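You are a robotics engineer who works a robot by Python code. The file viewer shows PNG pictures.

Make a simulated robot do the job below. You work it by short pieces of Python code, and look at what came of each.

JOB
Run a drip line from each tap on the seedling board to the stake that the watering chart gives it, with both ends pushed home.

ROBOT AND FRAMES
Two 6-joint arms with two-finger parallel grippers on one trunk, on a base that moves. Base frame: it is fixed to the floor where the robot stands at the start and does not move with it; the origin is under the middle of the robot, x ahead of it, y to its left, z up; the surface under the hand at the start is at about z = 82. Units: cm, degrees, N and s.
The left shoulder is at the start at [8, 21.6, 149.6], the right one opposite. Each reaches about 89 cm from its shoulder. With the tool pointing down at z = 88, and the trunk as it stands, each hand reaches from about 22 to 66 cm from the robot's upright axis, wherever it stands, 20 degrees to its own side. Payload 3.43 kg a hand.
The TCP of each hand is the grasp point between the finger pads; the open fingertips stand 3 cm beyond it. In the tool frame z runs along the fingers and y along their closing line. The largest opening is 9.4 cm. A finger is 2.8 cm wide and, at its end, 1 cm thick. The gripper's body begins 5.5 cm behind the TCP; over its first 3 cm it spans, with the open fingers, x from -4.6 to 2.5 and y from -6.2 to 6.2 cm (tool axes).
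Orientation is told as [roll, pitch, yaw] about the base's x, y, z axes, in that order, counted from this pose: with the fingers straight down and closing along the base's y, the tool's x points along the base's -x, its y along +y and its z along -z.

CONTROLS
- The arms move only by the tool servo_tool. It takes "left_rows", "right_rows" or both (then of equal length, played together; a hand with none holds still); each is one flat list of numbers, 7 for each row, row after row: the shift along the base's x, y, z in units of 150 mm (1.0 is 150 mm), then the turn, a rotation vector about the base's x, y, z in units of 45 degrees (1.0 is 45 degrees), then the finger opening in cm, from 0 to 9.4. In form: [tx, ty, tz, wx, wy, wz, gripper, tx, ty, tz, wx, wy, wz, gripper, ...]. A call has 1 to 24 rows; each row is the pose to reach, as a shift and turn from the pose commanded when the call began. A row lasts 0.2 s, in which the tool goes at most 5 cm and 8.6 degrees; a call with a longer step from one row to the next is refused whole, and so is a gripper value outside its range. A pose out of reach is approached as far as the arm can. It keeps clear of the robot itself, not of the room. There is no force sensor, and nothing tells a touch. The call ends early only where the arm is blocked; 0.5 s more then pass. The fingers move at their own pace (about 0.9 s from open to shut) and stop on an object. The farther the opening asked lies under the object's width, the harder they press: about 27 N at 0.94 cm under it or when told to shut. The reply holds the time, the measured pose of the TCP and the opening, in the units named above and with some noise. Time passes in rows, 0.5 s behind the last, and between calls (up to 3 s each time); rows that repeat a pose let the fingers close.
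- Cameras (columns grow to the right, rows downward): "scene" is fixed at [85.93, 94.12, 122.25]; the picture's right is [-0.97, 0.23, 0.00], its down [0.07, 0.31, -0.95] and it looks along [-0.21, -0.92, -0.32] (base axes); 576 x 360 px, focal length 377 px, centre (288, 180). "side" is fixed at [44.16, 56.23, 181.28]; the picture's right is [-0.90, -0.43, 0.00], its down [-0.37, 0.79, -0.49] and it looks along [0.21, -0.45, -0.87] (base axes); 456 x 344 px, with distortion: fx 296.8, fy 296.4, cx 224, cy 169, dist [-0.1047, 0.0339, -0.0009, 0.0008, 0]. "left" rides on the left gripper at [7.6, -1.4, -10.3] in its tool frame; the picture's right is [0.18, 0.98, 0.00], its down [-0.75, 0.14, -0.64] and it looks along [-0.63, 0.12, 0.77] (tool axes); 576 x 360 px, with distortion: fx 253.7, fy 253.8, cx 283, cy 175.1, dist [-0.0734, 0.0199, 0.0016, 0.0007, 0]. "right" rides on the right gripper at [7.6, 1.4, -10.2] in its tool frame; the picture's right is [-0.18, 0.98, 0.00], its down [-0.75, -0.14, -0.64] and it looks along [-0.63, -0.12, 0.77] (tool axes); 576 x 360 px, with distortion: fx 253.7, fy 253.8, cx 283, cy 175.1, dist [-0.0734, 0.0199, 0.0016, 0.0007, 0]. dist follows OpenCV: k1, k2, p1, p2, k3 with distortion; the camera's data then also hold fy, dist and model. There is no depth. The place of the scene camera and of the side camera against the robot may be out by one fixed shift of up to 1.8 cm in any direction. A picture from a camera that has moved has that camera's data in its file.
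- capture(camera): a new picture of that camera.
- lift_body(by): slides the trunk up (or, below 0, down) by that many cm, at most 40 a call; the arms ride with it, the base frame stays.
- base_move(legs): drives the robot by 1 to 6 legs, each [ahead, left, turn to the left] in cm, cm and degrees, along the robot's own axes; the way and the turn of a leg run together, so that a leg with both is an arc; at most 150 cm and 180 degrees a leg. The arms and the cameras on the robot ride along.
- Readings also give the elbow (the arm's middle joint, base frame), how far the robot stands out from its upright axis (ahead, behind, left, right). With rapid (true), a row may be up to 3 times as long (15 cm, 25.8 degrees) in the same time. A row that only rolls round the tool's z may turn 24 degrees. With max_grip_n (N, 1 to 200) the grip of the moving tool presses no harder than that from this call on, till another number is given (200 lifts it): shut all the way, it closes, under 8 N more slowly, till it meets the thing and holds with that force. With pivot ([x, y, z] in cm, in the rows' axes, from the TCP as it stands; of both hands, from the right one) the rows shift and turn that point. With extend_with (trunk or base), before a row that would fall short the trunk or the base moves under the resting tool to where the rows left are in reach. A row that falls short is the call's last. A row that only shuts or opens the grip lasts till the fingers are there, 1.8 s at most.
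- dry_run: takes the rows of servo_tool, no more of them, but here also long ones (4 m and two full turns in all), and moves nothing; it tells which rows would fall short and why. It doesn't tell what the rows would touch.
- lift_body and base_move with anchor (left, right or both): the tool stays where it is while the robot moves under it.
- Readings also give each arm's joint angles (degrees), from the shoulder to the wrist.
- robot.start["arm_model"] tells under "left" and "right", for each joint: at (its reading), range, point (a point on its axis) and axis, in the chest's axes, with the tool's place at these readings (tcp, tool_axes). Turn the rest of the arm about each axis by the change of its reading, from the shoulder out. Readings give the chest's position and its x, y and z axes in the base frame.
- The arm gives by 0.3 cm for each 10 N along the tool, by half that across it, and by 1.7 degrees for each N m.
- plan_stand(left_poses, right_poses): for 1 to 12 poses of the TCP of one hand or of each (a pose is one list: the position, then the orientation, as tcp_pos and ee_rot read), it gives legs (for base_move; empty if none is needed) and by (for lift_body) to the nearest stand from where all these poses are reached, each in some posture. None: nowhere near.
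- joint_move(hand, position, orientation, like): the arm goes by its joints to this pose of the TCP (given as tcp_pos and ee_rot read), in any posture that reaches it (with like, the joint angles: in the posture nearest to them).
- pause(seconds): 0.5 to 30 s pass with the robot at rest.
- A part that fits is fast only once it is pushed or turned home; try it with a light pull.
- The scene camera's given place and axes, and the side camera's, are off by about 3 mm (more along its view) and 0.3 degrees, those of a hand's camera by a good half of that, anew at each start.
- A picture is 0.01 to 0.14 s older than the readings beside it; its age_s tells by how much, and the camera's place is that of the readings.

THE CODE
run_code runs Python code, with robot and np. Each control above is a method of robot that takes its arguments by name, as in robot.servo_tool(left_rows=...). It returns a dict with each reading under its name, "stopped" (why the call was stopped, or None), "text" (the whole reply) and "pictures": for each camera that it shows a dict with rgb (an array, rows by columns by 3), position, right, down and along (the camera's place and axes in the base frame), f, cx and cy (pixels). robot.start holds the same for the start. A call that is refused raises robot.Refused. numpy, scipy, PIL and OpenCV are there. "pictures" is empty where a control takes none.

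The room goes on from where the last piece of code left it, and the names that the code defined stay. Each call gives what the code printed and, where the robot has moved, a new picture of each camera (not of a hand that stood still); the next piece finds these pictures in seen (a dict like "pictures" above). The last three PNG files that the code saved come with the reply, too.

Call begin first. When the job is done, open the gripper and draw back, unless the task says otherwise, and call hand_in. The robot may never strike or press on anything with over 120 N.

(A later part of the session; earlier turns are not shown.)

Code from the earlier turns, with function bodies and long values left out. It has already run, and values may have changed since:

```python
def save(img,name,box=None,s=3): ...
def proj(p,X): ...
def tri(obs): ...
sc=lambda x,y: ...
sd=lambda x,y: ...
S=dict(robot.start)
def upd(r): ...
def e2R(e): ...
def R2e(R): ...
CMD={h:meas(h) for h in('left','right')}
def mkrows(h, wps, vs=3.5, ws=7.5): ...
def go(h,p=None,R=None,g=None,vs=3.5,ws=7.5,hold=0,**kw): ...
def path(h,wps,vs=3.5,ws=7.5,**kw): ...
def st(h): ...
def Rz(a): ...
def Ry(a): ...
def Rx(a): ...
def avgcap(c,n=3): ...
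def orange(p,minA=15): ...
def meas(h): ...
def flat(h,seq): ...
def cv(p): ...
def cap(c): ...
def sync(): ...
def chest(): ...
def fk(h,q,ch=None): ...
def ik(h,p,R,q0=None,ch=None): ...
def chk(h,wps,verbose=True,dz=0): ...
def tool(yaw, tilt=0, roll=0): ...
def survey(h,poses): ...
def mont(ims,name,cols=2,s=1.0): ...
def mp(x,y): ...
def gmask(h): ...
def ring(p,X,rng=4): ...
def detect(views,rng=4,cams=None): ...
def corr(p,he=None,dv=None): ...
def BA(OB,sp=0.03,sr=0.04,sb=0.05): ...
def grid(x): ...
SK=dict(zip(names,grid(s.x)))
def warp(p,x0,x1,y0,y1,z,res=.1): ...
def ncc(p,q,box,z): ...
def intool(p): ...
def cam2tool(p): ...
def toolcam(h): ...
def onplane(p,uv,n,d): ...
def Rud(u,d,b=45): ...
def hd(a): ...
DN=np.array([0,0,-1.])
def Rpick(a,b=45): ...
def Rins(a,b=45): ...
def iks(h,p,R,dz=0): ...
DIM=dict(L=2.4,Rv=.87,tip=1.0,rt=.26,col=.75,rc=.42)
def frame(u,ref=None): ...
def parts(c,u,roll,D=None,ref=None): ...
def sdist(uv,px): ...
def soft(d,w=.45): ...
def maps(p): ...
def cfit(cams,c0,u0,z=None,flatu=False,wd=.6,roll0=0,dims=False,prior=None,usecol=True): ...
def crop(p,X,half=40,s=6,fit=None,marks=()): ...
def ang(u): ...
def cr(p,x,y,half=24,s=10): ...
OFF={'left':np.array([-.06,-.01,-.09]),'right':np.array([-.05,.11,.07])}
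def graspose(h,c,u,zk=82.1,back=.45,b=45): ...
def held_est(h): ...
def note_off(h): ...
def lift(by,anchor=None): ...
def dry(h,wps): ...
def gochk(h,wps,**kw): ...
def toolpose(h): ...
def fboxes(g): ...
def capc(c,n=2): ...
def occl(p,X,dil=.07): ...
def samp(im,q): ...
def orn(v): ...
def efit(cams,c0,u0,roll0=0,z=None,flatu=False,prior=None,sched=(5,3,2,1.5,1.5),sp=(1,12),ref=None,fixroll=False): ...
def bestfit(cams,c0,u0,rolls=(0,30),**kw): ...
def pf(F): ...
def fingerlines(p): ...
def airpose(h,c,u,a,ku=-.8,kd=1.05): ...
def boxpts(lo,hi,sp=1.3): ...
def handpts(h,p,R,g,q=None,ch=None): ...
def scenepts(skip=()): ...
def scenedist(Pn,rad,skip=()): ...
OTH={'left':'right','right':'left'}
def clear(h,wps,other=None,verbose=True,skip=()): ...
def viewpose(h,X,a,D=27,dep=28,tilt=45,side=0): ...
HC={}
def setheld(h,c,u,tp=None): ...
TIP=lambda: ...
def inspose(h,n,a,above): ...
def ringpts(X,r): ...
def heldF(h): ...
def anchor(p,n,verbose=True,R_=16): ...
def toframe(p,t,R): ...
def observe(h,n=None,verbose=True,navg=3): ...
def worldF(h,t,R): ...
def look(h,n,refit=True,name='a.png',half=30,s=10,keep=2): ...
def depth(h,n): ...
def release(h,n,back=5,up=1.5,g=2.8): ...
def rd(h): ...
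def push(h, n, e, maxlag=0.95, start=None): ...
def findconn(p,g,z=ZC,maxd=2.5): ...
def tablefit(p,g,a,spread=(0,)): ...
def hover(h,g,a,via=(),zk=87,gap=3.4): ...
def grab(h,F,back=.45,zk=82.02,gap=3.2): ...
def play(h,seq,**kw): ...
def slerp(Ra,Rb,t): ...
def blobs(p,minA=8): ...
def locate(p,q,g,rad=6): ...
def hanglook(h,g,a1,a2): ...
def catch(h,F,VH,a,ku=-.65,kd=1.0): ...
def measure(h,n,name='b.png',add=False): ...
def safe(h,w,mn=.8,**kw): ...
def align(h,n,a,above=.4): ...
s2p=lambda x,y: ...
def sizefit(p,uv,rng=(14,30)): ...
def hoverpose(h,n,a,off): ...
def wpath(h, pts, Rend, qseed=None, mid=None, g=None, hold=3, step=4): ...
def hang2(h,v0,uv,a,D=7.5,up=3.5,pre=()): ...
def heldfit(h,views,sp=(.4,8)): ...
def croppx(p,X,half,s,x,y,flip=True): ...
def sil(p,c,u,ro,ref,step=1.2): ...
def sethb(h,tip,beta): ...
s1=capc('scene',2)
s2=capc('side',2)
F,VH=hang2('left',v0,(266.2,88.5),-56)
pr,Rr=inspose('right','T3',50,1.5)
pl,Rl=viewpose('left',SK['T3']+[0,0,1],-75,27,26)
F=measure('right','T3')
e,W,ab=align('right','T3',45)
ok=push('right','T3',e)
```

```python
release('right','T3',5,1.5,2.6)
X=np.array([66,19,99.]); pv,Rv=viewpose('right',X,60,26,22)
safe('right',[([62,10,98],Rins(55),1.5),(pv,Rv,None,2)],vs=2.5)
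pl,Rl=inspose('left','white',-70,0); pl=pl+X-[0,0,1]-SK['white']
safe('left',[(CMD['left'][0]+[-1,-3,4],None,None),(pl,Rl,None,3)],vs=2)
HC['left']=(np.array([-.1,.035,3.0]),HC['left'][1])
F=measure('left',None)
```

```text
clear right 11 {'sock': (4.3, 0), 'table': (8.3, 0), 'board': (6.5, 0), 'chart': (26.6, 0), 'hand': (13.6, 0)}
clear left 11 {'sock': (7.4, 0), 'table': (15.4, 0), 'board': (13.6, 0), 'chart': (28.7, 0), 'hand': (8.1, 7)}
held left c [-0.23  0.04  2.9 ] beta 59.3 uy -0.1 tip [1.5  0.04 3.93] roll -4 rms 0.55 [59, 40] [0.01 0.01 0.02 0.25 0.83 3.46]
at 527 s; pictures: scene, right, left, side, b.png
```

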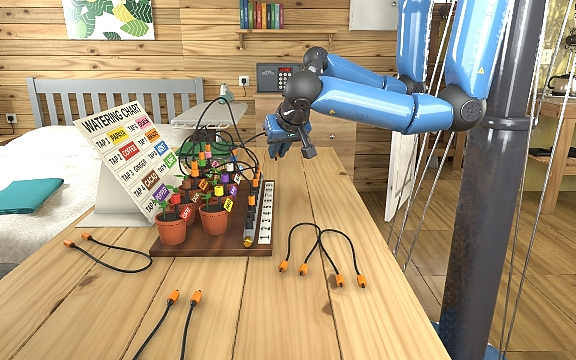

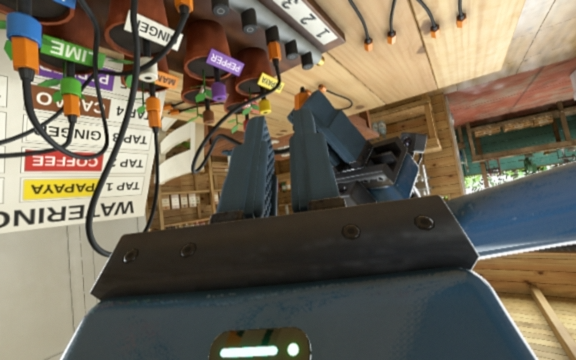

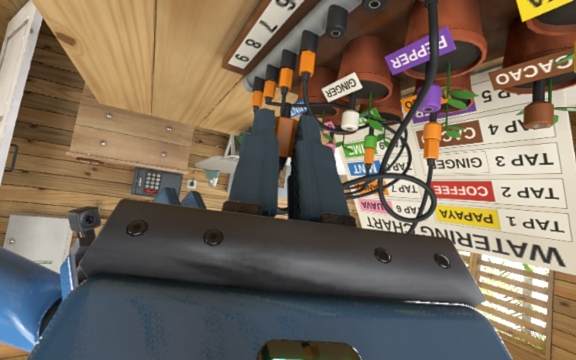

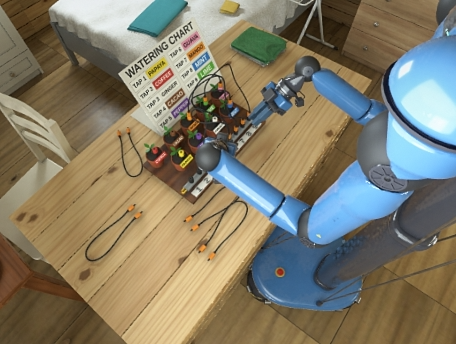

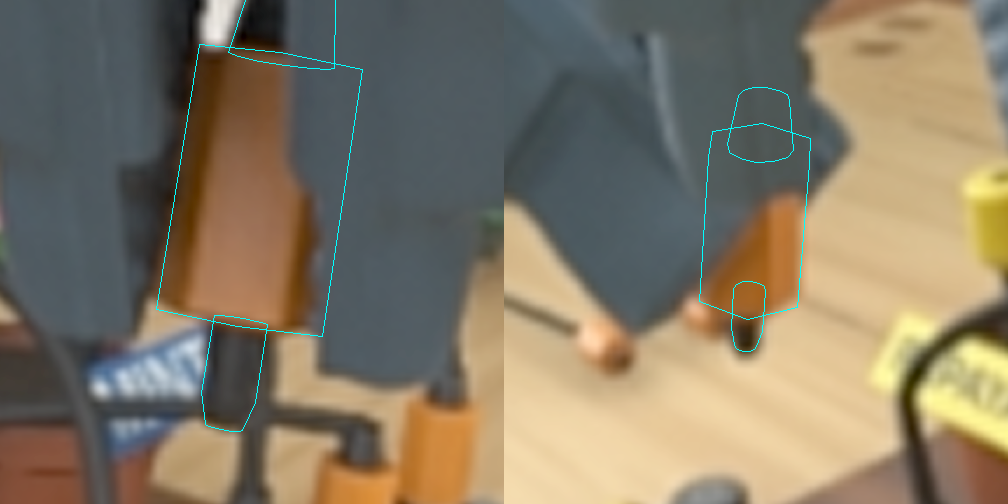

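```python
pv,Rv=viewpose('right',X,66,24,24,tilt=53); safe('right',[(pv,Rv,None,3)],vs=2)
F=measure('left',None)
```

```text
clear right 5 {'sock': (15.5, 0), 'table': (22.9, 0), 'board': (21.2, 0), 'chart': (36.6, 1), 'hand': (7.0, 1)}
held left c [-0.2   0.03  2.82] beta 57.6 uy 0.1 tip [1.5  0.03 3.9 ] roll 33 rms 0.59 [53, 58] [0.01 0.01 0.01 0.23 0.62 3.72]
at 532 s; pictures: scene, right, side, b.png
```

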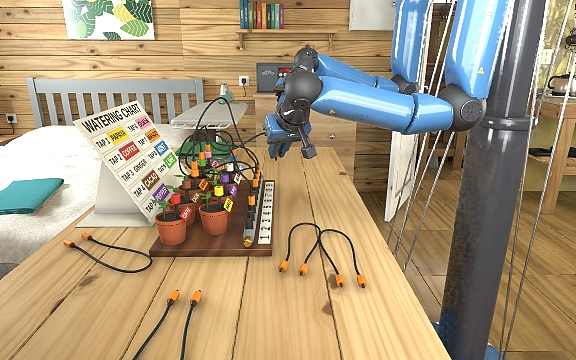

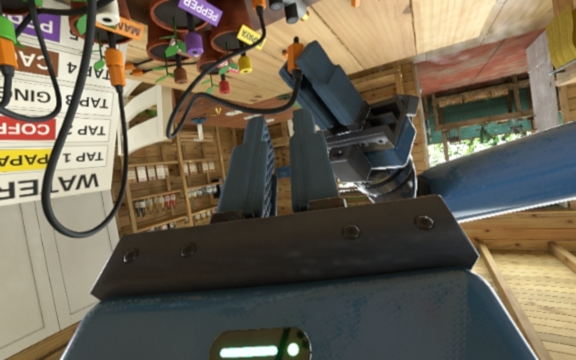

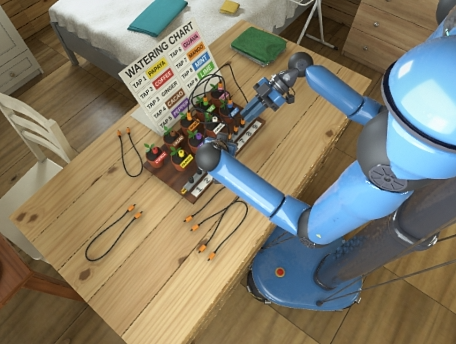

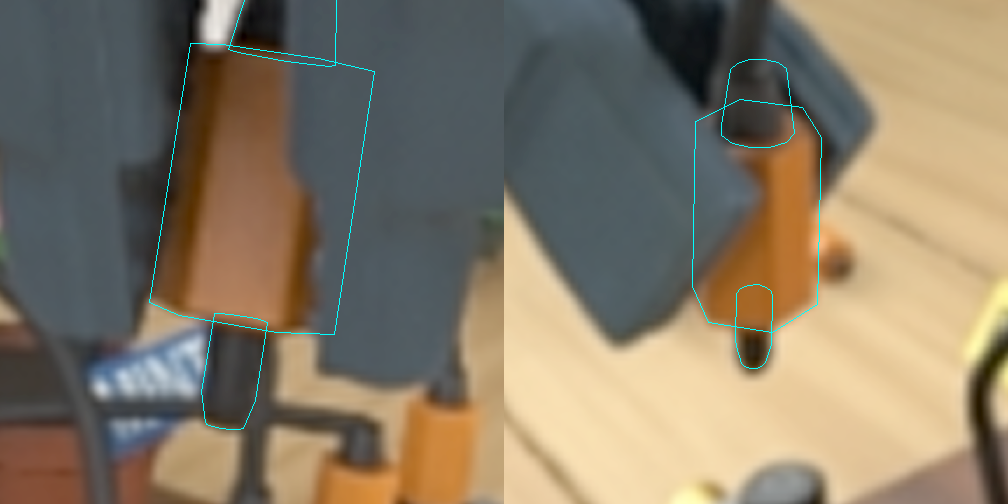

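```python
sethb('left',[1.5,.03,3.9],53.5)
pv,Rv=viewpose('right',SK['white']+[0,0,1],22,29,26,tilt=48)
pl,Rl=inspose('left','white',-72,1.5)
safe('right',[([63,2,106],Rins(35),None),(pv,Rv,None,2)],vs=2.5)
safe('left',[([70,22,104],Rl,None),(pl+[-.5,3,2.5],Rl,None),(pl,Rl,None,3)],vs=1.5)
e,W,ab=look('left','white',refit=False,half=36,s=6)
```

```text
clear right 9 {'sock': (12.0, 6), 'table': (21.0, 4), 'board': (19.3, 4), 'chart': (33.2, 6), 'hand': (8.5, 0)}
clear left 13 {'sock': (2.2, 9), 'table': (14.7, 9), 'board': (12.9, 9), 'chart': (19.7, 9), 'hand': (6.0, 9)}
tip-socket [ 0.02 -0.07  1.52] axis [-0.4 -0.4] tool-cmd [ 0.04 -0.04  0.  ] anch 1 1
at 541 s; pictures: scene, right, left, side, a.png
```

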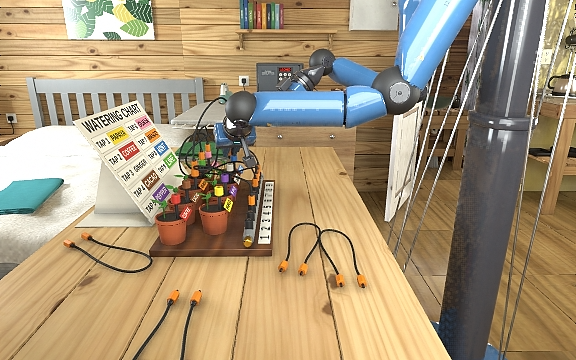

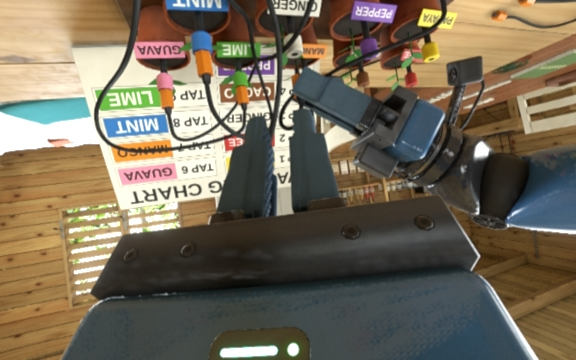

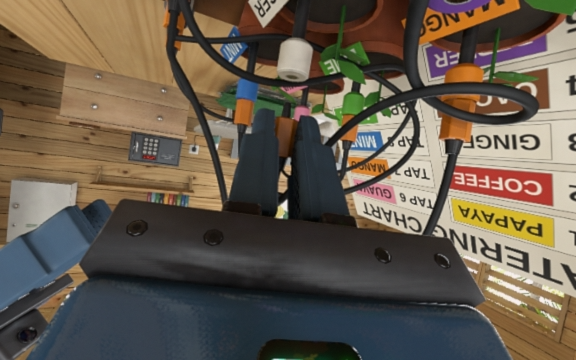

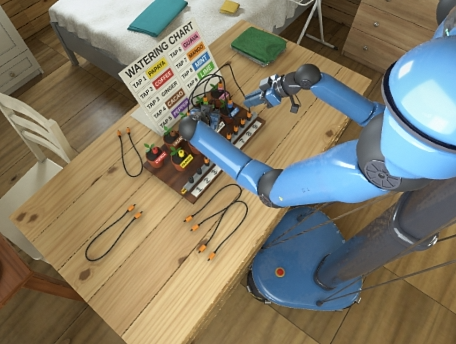

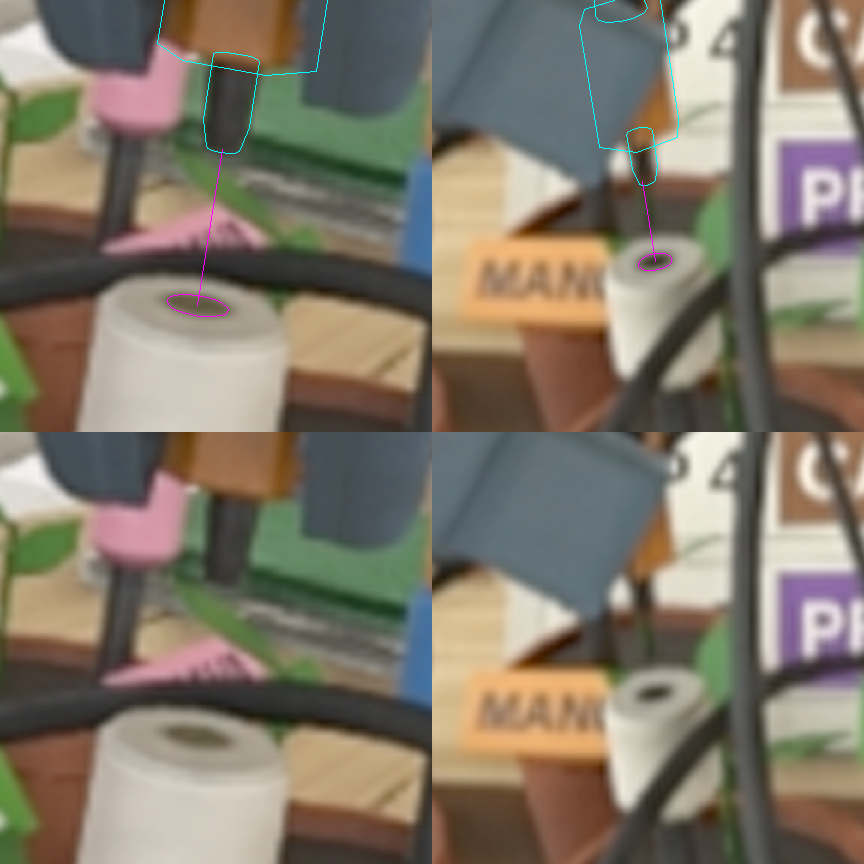

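```python
p,R=inspose('left','white',-72,.4); safe('left',[(p+[0,.04,0],R,None,3)],mn=.4,vs=1)
e,W,ab=look('left','white',refit=False,half=26,s=8)
```

```text
clear left 4 {'sock': (1.2, 0), 'table': (13.6, 0), 'board': (11.8, 0), 'chart': (19.0, 0), 'hand': (6.1, 0)}
tip-socket [ 0.   -0.06  0.36] axis [-0.5 -0.3] tool-cmd [ 0.04 -0.07 -0.04] anch 2 1
at 542 s; pictures: scene, left, side, a.png
```

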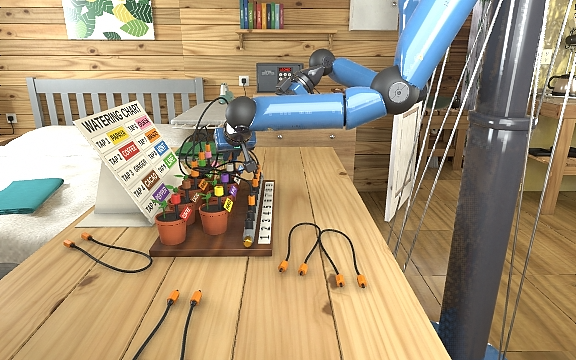

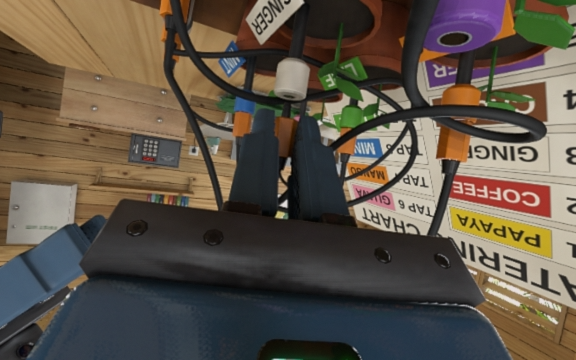

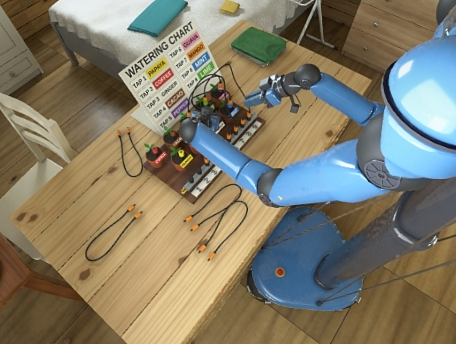

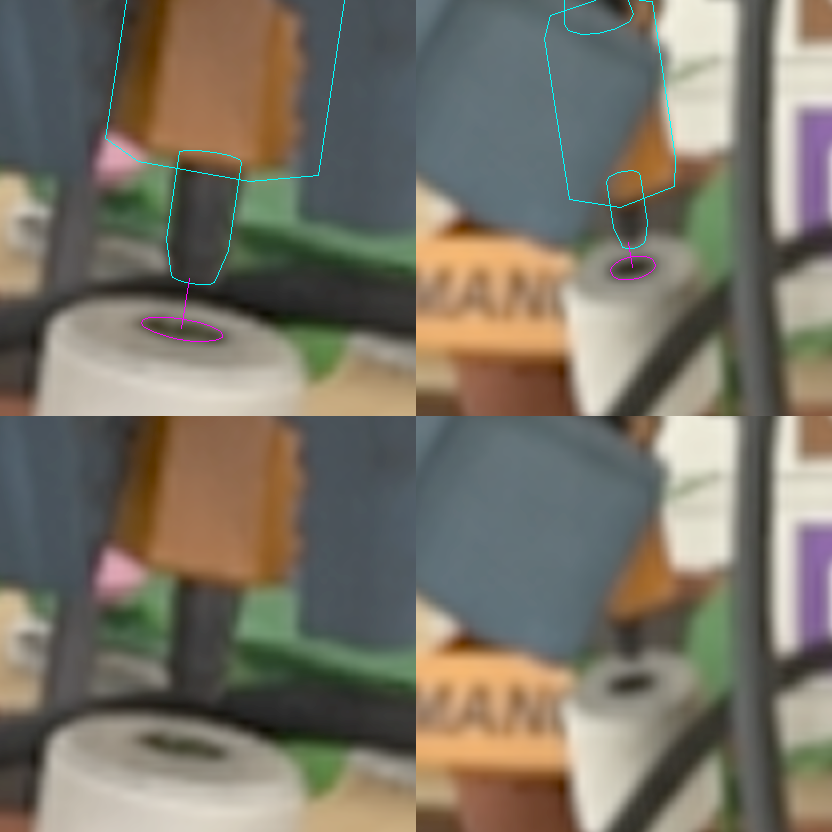

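```python
ok=push('left','white',np.array([-.035,-.035,.39])); print(ok)
```

```text
cmd depth 0.55 real 0.30 lag [0.06 0.05 0.25] gap 1.27
cmd depth 1.15 real 0.59 lag [0.02 0.06 0.56] gap 1.27
cmd depth 1.45 real 0.78 lag [-0.08  0.02  0.67] gap 1.27
cmd depth 1.75 real 0.81 lag [-0.06  0.08  0.94] gap 1.28
cmd depth 2.05 real 0.84 lag [-0.09  0.11  1.21] gap 1.28
cmd depth 0.84 real 0.78 lag [-0.09  0.02  0.06] gap 1.27
False
at 549 s; pictures: scene, left, side, b.png
```

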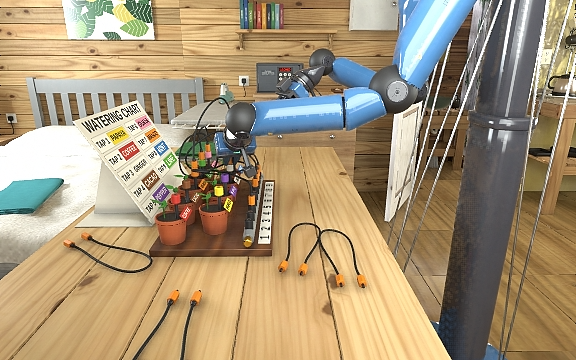

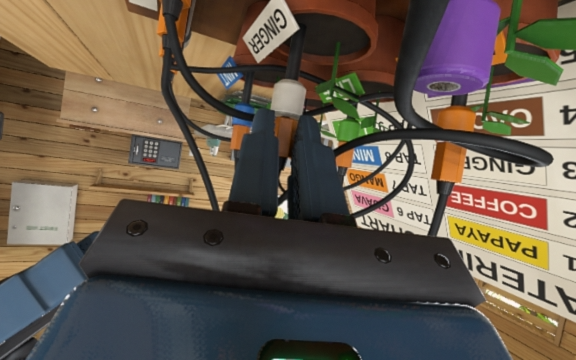

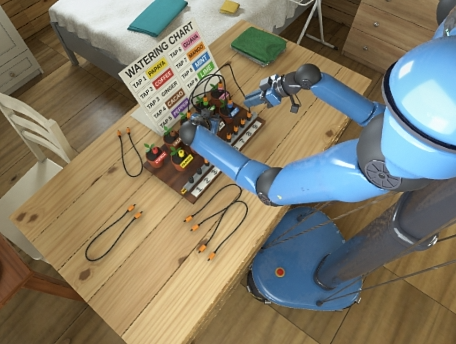

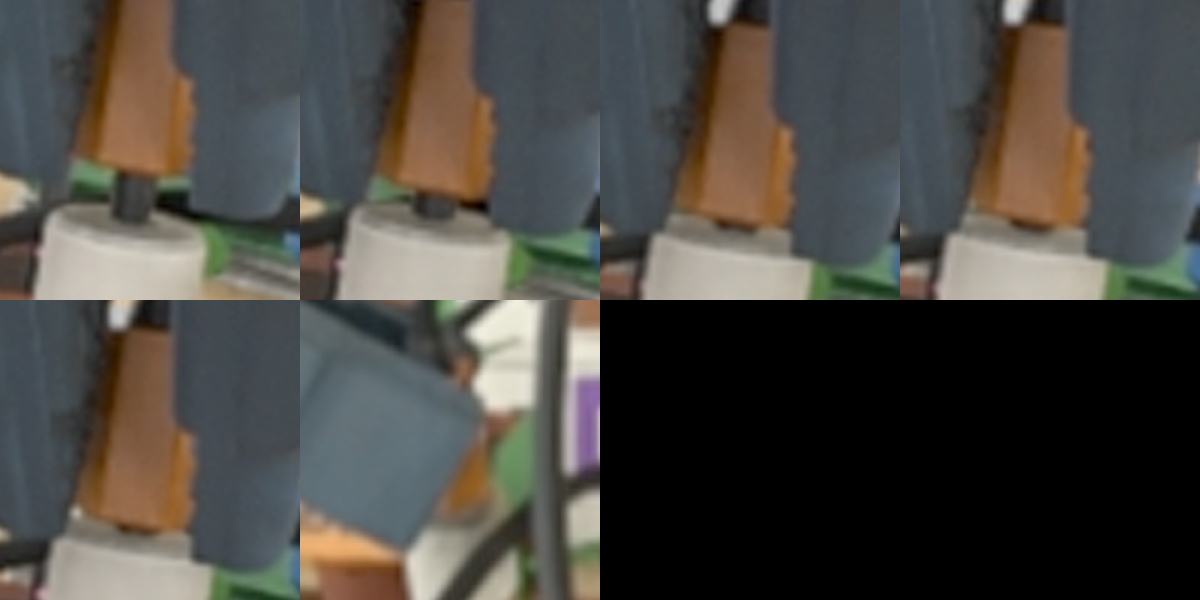

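```python
def gam(i): return np.clip(255*(i/255.)**.7,0,255)
def reseat(h,n,a,gap=.18,ku=-.9,kd=1.0):
    go(h,g=2.5,hold=1); ims=[gam(crop(capc(h,2),SK[n]+[0,0,.9],30,5))[::-1,::-1]]
    p,R,d=airpose(h,SK[n]+[0,0,DIM['L']/2+gap-.05],DN,a,ku,kd)
    go(h,p,R,vs=.4,ws=3,hold=3); note_off(h); v=anchor(capc(h,2),n,False); t=v['hands'][h][0]; dy=(t-p-OFF[h])@R[:,1]
    go(h,p-dy*R[:,1],hold=2); ims.append(gam(crop(capc(h,2),SK[n]+[0,0,.9],30,5))[::-1,::-1])
    go(h,g=0,hold=1); p=CMD[h][0].copy(); b0=(rd(h)-p+OFF[h])/2
    for dz in(.45,.8,gap-.27,gap):
        go(h,p-[0,0,dz],vs=.3,hold=2); lag=rd(h)-CMD[h][0]-b0; print('cmd %.2f real %.2f'%(dz,dz-lag[2]),lag,S[h+'_finger_gap'])
        ims.append(gam(crop(capc(h,2),SK[n]+[0,0,.9],30,5))[::-1,::-1])
    ims.append(gam(crop(capc(OTH[h],2),SK[n]+[0,0,.9],25,6))[::-1,::-1]); mont(ims,'b.png',4)
reseat('left','white',-72)
```

```text
cmd 0.45 real 0.07 [-0.02 -0.04  0.38] 1.29
cmd 0.80 real 0.22 [-0.03  0.15  0.58] 1.29
cmd -0.09 real -0.01 [-0.01 -0.04 -0.08] 1.29
cmd 0.18 real -0.00 [-0.03 -0.01  0.18] 1.29
at 557 s; pictures: scene, left, side, b.png
```

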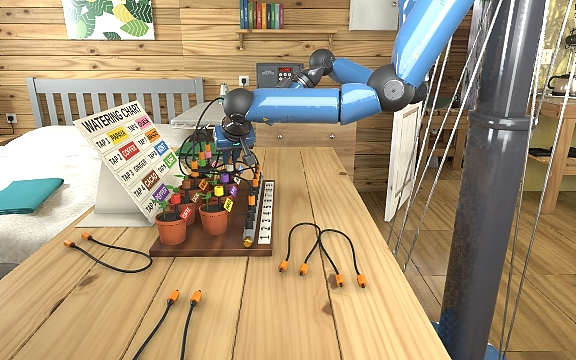

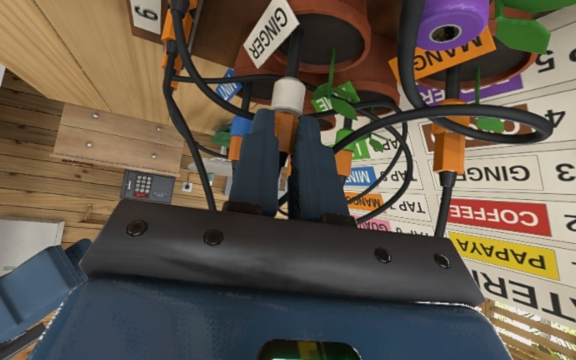

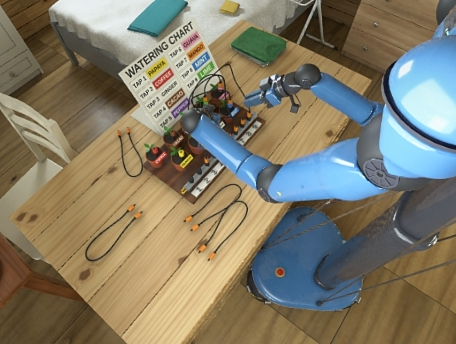

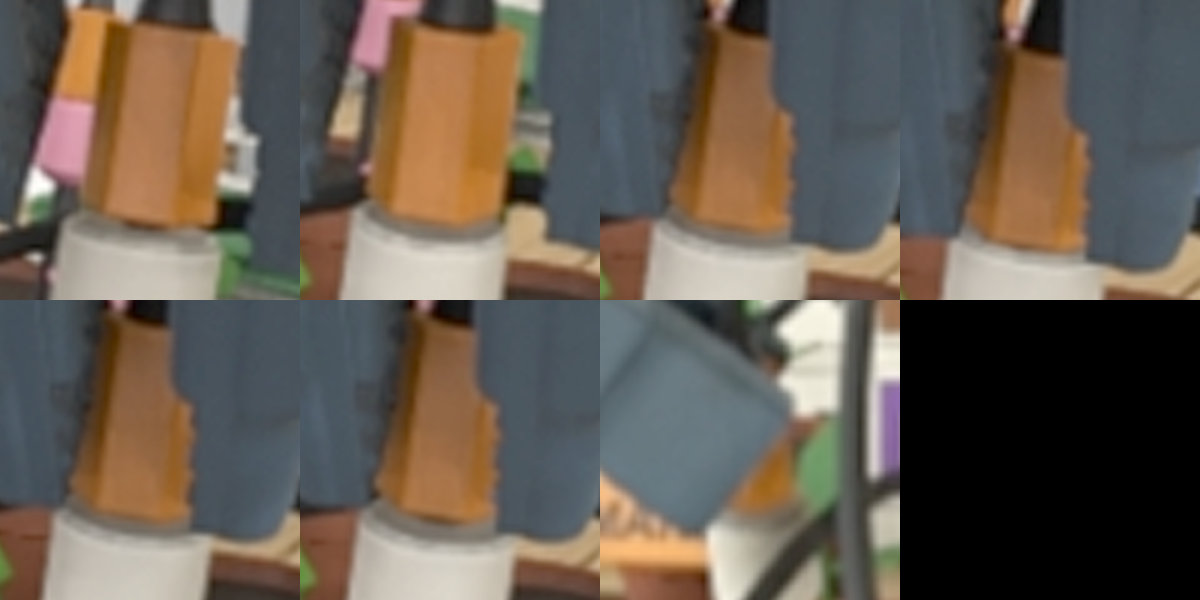

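```python
h='left'; n='white'; p=CMD[h][0]+[0,0,.18]; b0=OFF[h].copy(); ims=[]
for dz in(.6,.9,1.15):
    go(h,p-[0,0,dz],vs=.3,hold=4); lag=rd(h)-CMD[h][0]-b0; print('cmd %.2f real %.2f'%(dz,dz-lag[2]),lag,S[h+'_finger_gap'])
    ims.append(gam(crop(capc(h,3),SK[n]+[0,0,.5],24,9))[::-1,::-1])
for dz in(.6,.3):
    go(h,p-[0,0,dz],vs=.3,hold=3); lag=rd(h)-CMD[h][0]-b0; print('cmd %.2f real %.2f'%(dz,dz-lag[2]),lag,S[h+'_finger_gap'])
    ims.append(gam(crop(capc(h,3),SK[n]+[0,0,.5],24,9))[::-1,::-1])
ims.append(gam(crop(capc('right',3),SK[n]+[0,0,.5],18,12))[::-1,::-1]); mont(ims,'b.png',3)
```

```text
cmd 0.60 real 0.03 [0.01 0.02 0.57] 1.29
cmd 0.90 real 0.05 [-0.04  0.03  0.85] 1.29
cmd 1.15 real 0.26 [-0.02  0.03  0.89] 1.29
cmd 0.60 real 0.17 [-0.04  0.05  0.43] 1.29
cmd 0.30 real 0.16 [-0.03  0.02  0.14] 1.29
at 563 s; pictures: scene, side, b.png
```

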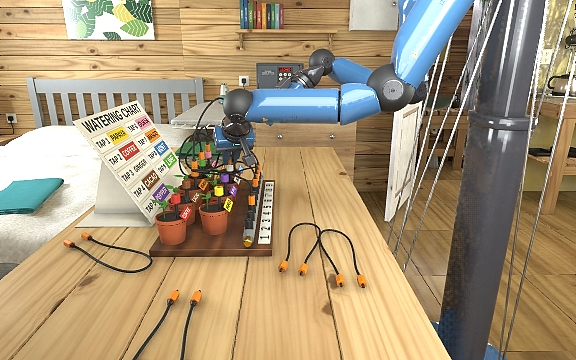

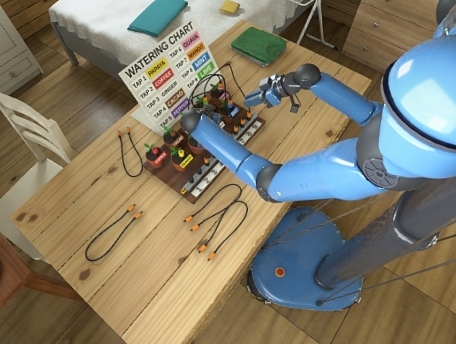

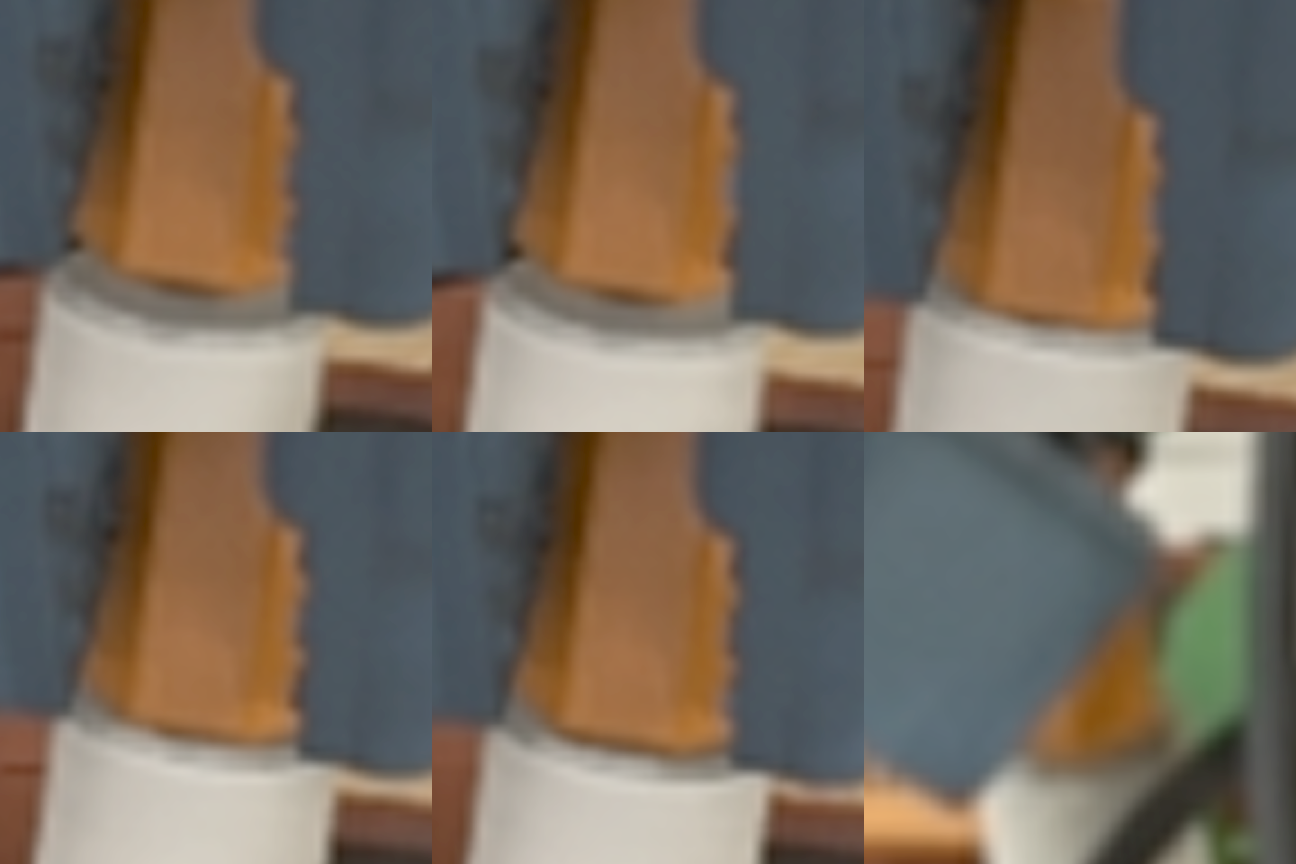

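```python
ims=[]
for dz in(.15,0,-.12,.18):
    go(h,p-[0,0,dz],vs=.3,hold=3); lag=rd(h)-CMD[h][0]-b0; print('cmd %.2f real %.2f'%(dz,dz-lag[2]),lag,S[h+'_finger_gap'])
    ims.append(gam(crop(capc(h,3),SK[n]+[0,0,.5],24,8))[::-1,::-1])
mont(ims,'b.png',4)
```

```text
cmd 0.15 real 0.22 [ 0.04 -0.03 -0.07] 1.29
cmd 0.00 real 0.05 [ 0.05  0.07 -0.05] 1.29
cmd -0.12 real -0.14 [-0.04 -0.01  0.02] 1.29
cmd 0.18 real -0.14 [ 0.02 -0.04  0.32] 1.29
at 566 s; pictures: scene, side, b.png
```

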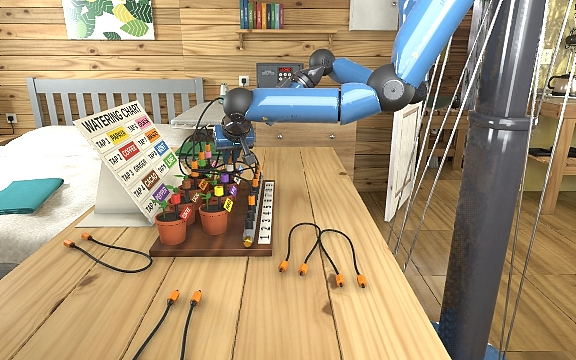

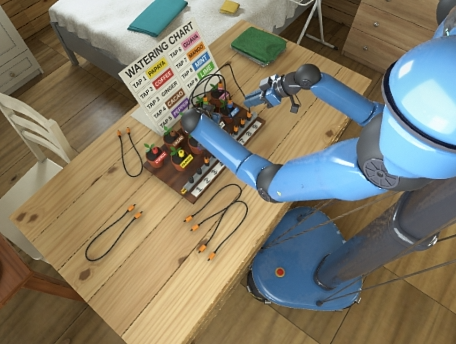

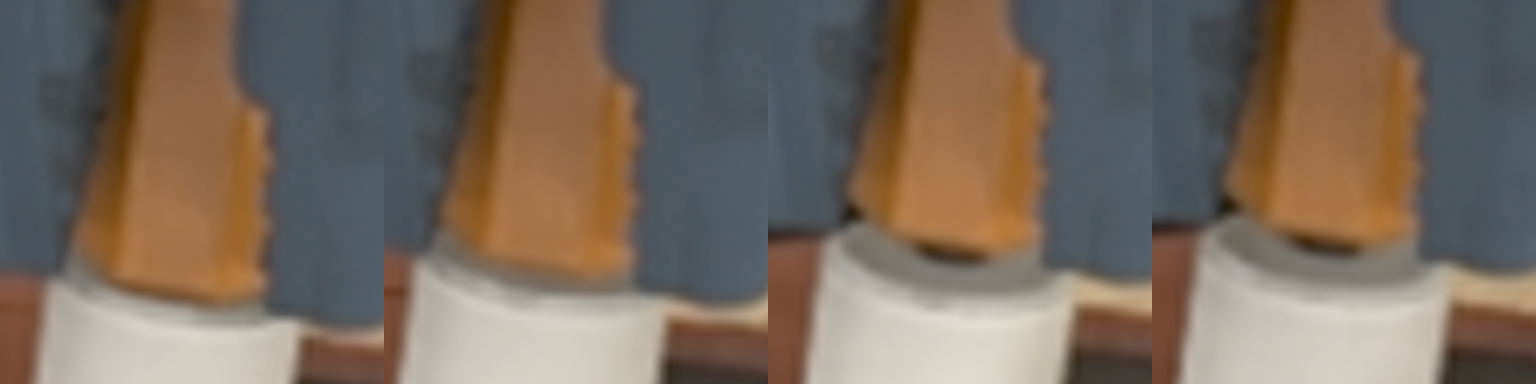

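```python
go('left',CMD['left'][0]+[0,0,2.2],vs=.4,hold=3); st('left')
HC['left']=(np.array([-.06,.035,2.93]),np.array([.7071,0,.7071]))
F=measure('left','white',name='a.png')
pl,Rl=inspose('left','white',-70,0); pl=pl+X-[0,0,1]-SK['white']
pv,Rv=viewpose('right',X,66,24,24,tilt=53)
safe('right',[(CMD['right'][0]+[-3,-3,1],None,None)],vs=2)
safe('left',[(CMD['left'][0]+[-1,4,3],None,None),([69,22,103],None,None),(pl,Rl,None,3)],vs=1.5)
safe('right',[(pv,Rv,None,3)],vs=2)
F=measure('left',None)
```

```text
left p [77.97 12.17 99.77] err [-0.07  0.12  0.13] rot [-0.7, -45.1, -82.9] rerr [-0.25  0.44  0.1 ] gap 1.29 q [-9.1, 19.6, 0.0, 73.6, 41.2, -73.9, -67.6] elb [47.49, 22.05, 116.27] t 568.9
anchor left [ 0.03  0.02 -0.02] [('white', np.float64(0.99), [0.0, -0.0])]
anchor right [-0.    0.11  0.05] [('white', np.float64(0.98), [0.1, 0.0])]
held left c [-0.13  0.04  3.27] beta 51.1 uy 0.1 tip [1.43 0.04 4.53] roll 92 rms 0.5 [13, 13] [ 0.02  0.01  0.04  0.35  1.35 12.67]
clear right 2 {'sock': (13.3, 0), 'table': (22.6, 0), 'board': (20.8, 0), 'chart': (34.7, 0), 'hand': (7.4, 0)}
clear left 13 {'sock': (3.9, 0), 'table': (15.8, 0), 'board': (14.0, 0), 'chart': (20.6, 0), 'hand': (10.4, 0)}
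clear right 10 {'sock': (14.8, 0), 'table': (23.2, 0), 'board': (21.4, 0), 'chart': (36.3, 0), 'hand': (7.8, 6)}
held left c [-0.19  0.04  3.2 ] beta 47.7 uy -0.5 tip [1.3  0.02 4.55] roll 2 rms 0.62 [15, 39] [0.02 0.01 0.02 0.46 1.31 6.66]
at 575 s; pictures: scene, right, left, side, a.png, b.png
```

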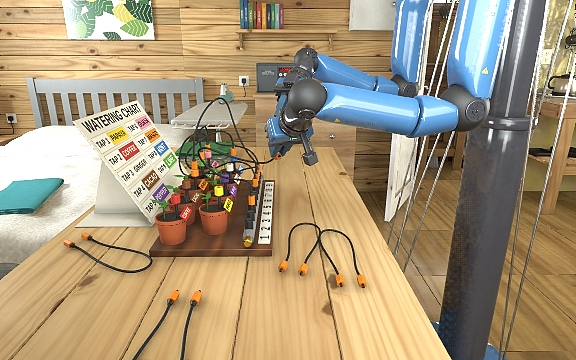

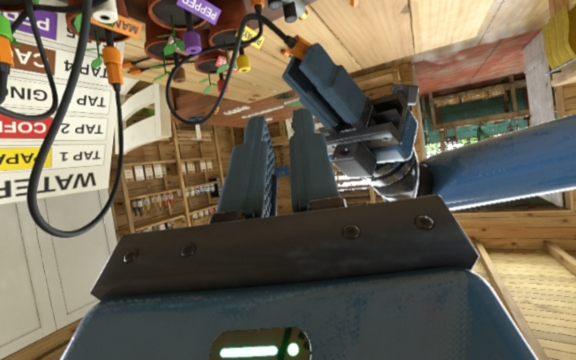

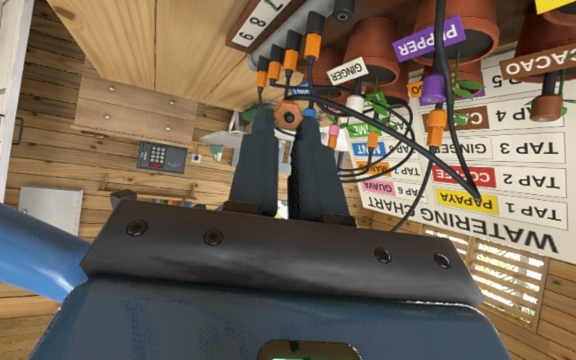

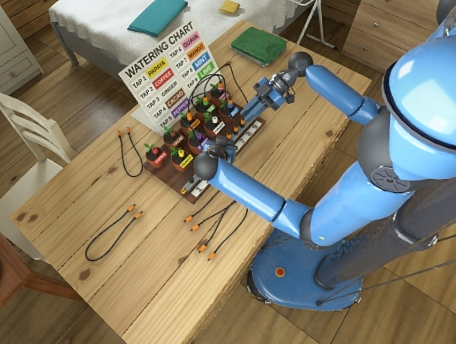

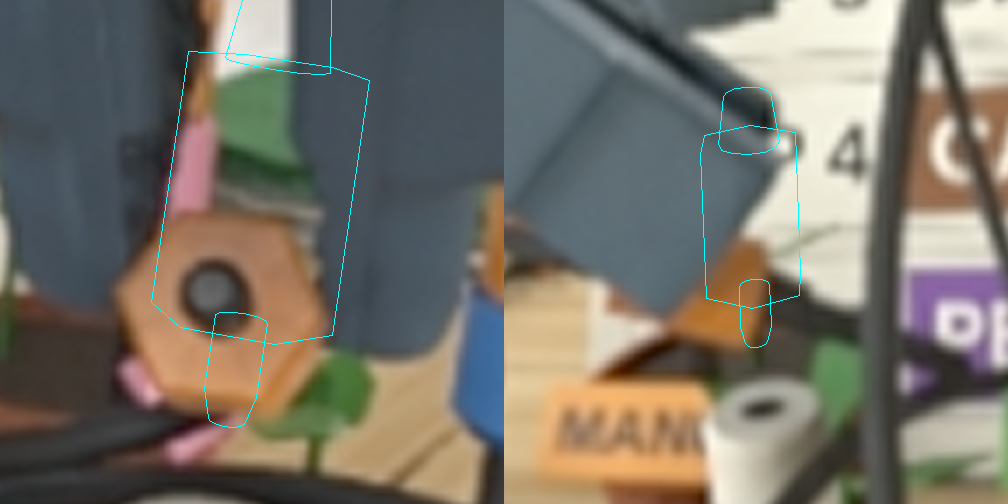

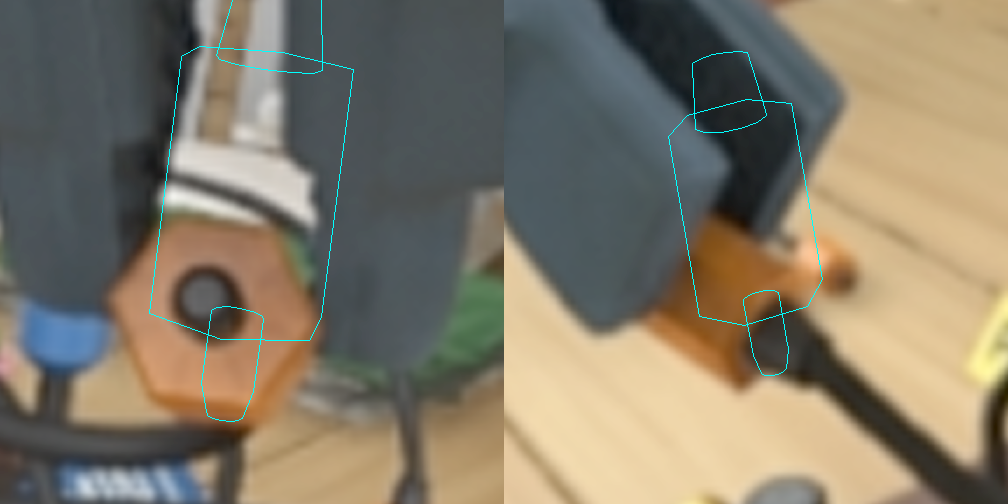

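```python
safe('right',[([62,-18,106],Rins(45),None),([66,-32,104],Rins(30),None,1)],vs=3)
w=[([60,14,101],tool(-20,25),None),([57,4,97],tool(45,15),None),([56,-4,92],tool(70,22),None),([56,-5,88.3],tool(70,25),None,2)]
chk('left',w); safe('left',w,vs=1.5,ws=5)
s1=capc('scene',2); s2=capc('side',2)
save(s1,'a.png',(200,100,380,260),5); save(s2,'b.png',(180,80,330,220),6)
```

```text
clear right 19 {'sock': (14.9, 5), 'table': (19.0, 17), 'board': (20.1, 8), 'chart': (33.7, 16), 'hand': (9.6, 0)}
chk left n 17 worst margin 12.8 (10, array([ -51.,   11.,    0.,   90.,  -15., -102.,   93.])) end q [-61.  44.   0.  17. -19. -78. 137.] elbow z 112.8 jump 33
clear left 26 {'sock': (9.9, 23), 'table': (3.3, 23), 'board': (8.1, 23), 'chart': (32.0, 0), 'hand': (7.7, 23)}
chk left n 17 worst margin 12.8 (10, array([ -51.,   11.,    0.,   90.,  -15., -102.,   93.])) end q [-61.  44.   0.  17. -19. -78. 137.] elbow z 112.8 jump 33
left hand would fall short: row 11, 12, 13, 14 (row 11: the arm would meet the robot's body; short by 3.5 cm and 10.0 degrees; no clear posture reaches the last pose from here; it does with the base 0.0 cm ahead and -10.0 to the left; it does with the tool turned by [-26.0, 16.0, 0.0] degrees about the base axes; with extend_with the robot looks for a place from which the rows are in reach)
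Traceback (most recent call last):
  File "code110", line 4, in <module>
    chk('left',w); safe('left',w,vs=1.5,ws=5)
                   ~~~~^^^^^^^^^^^^^^^^^^^^^^
  File "code55", line 16, in safe
    gochk(h,w,**kw); note_off(h)
    ~~~~~^^^^^^^^^^
  File "code30", line 5, in gochk
    chk(h,wps); print(r['text']); raise RuntimeError('path not ok')
                                  ^^^^^^^^^^^^^^^^^^^^^^^^^^^^^^^^^
RuntimeError: path not ok
at 579 s; pictures: scene, right, side
```

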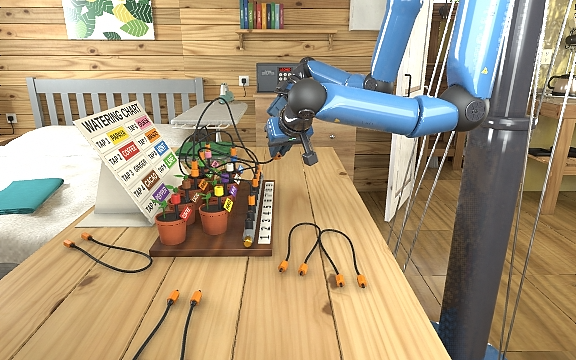

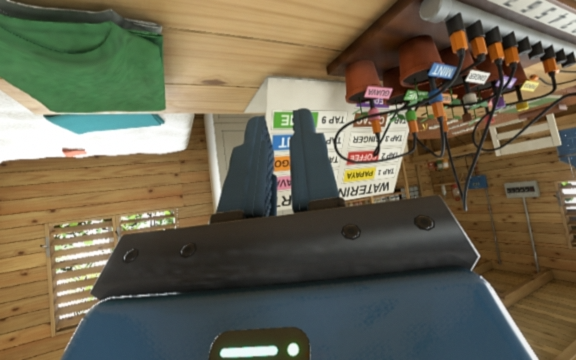

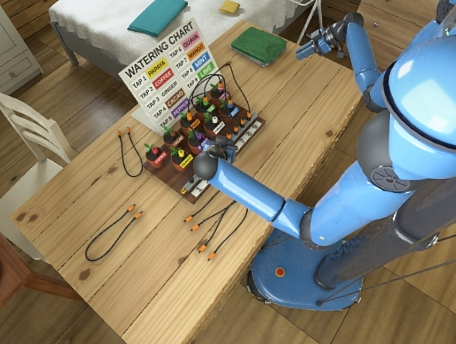

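```python
w=[([61,15,101],tool(-20,25),None),([59,8,97],tool(40,15),None),([58,3,92],tool(65,15),None),([58,3,88.6],tool(65,17),None,2)]
chk('left',w); safe('left',w,vs=1.5,ws=5)
s1=capc('scene',2); s2=capc('side',2)
save(s1,'a.png',(200,100,380,260),5); save(s2,'b.png',(180,80,330,220),6)
```

```text
chk left n 17 worst margin 14.5 (10, array([ -46.,    8.,    0.,   94.,  -15., -100.,   83.])) end q [-51.  19.   0.  64. -15. -90. 117.] elbow z 112.8 jump 18
clear left 25 {'sock': (7.8, 22), 'table': (3.7, 22), 'board': (6.2, 22), 'chart': (31.7, 22), 'hand': (16.0, 21)}
at 587 s; pictures: scene, left, side, a.png, b.png
```

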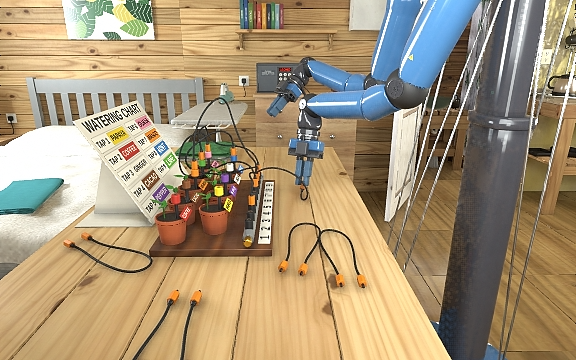

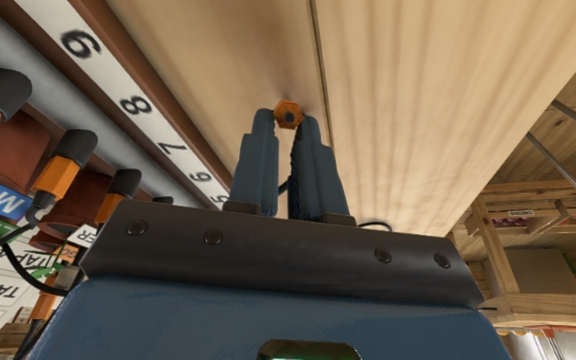

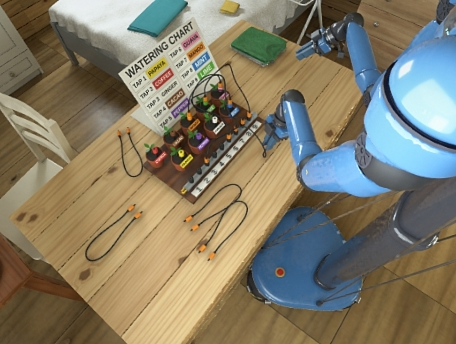

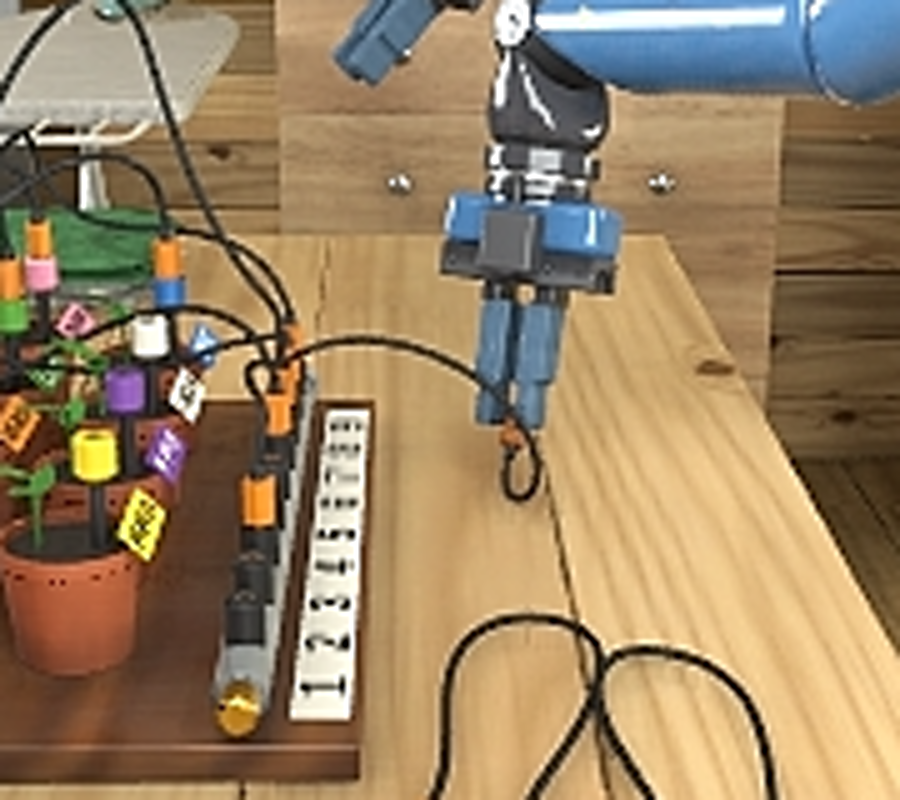

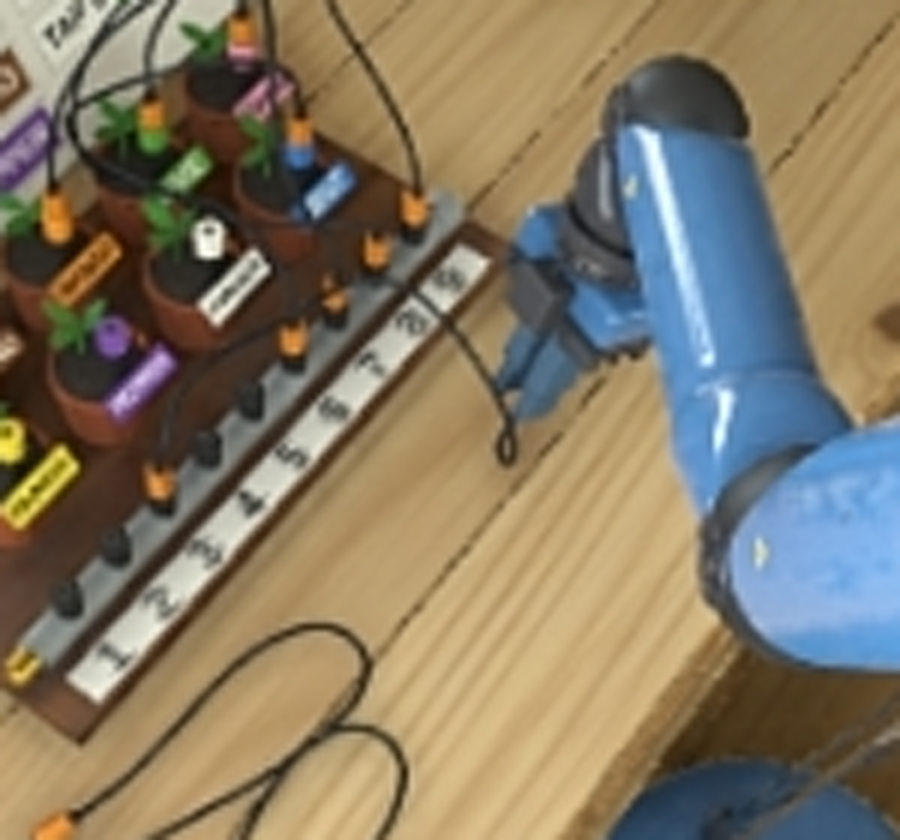

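```python
go('left',g=4,hold=2); upd(robot.pause(seconds=1))
safe('left',[(CMD['left'][0]+[-2,-1,6],None,None),([56,4,99],tool(40,5),6,2)],vs=1.5); upd(robot.pause(seconds=1))
s1=capc('scene',2); s2=capc('side',2); vl=capc('left',2)
save(s1,'a.png',(200,100,380,260),5); save(s2,'b.png',(180,80,330,220),6)
```

```text
clear left 9 {'sock': (9.4, 0), 'table': (5.7, 0), 'board': (6.9, 0), 'chart': (33.2, 0), 'hand': (13.4, 2)}
at 593 s; pictures: scene, left, side, a.png, b.png
```

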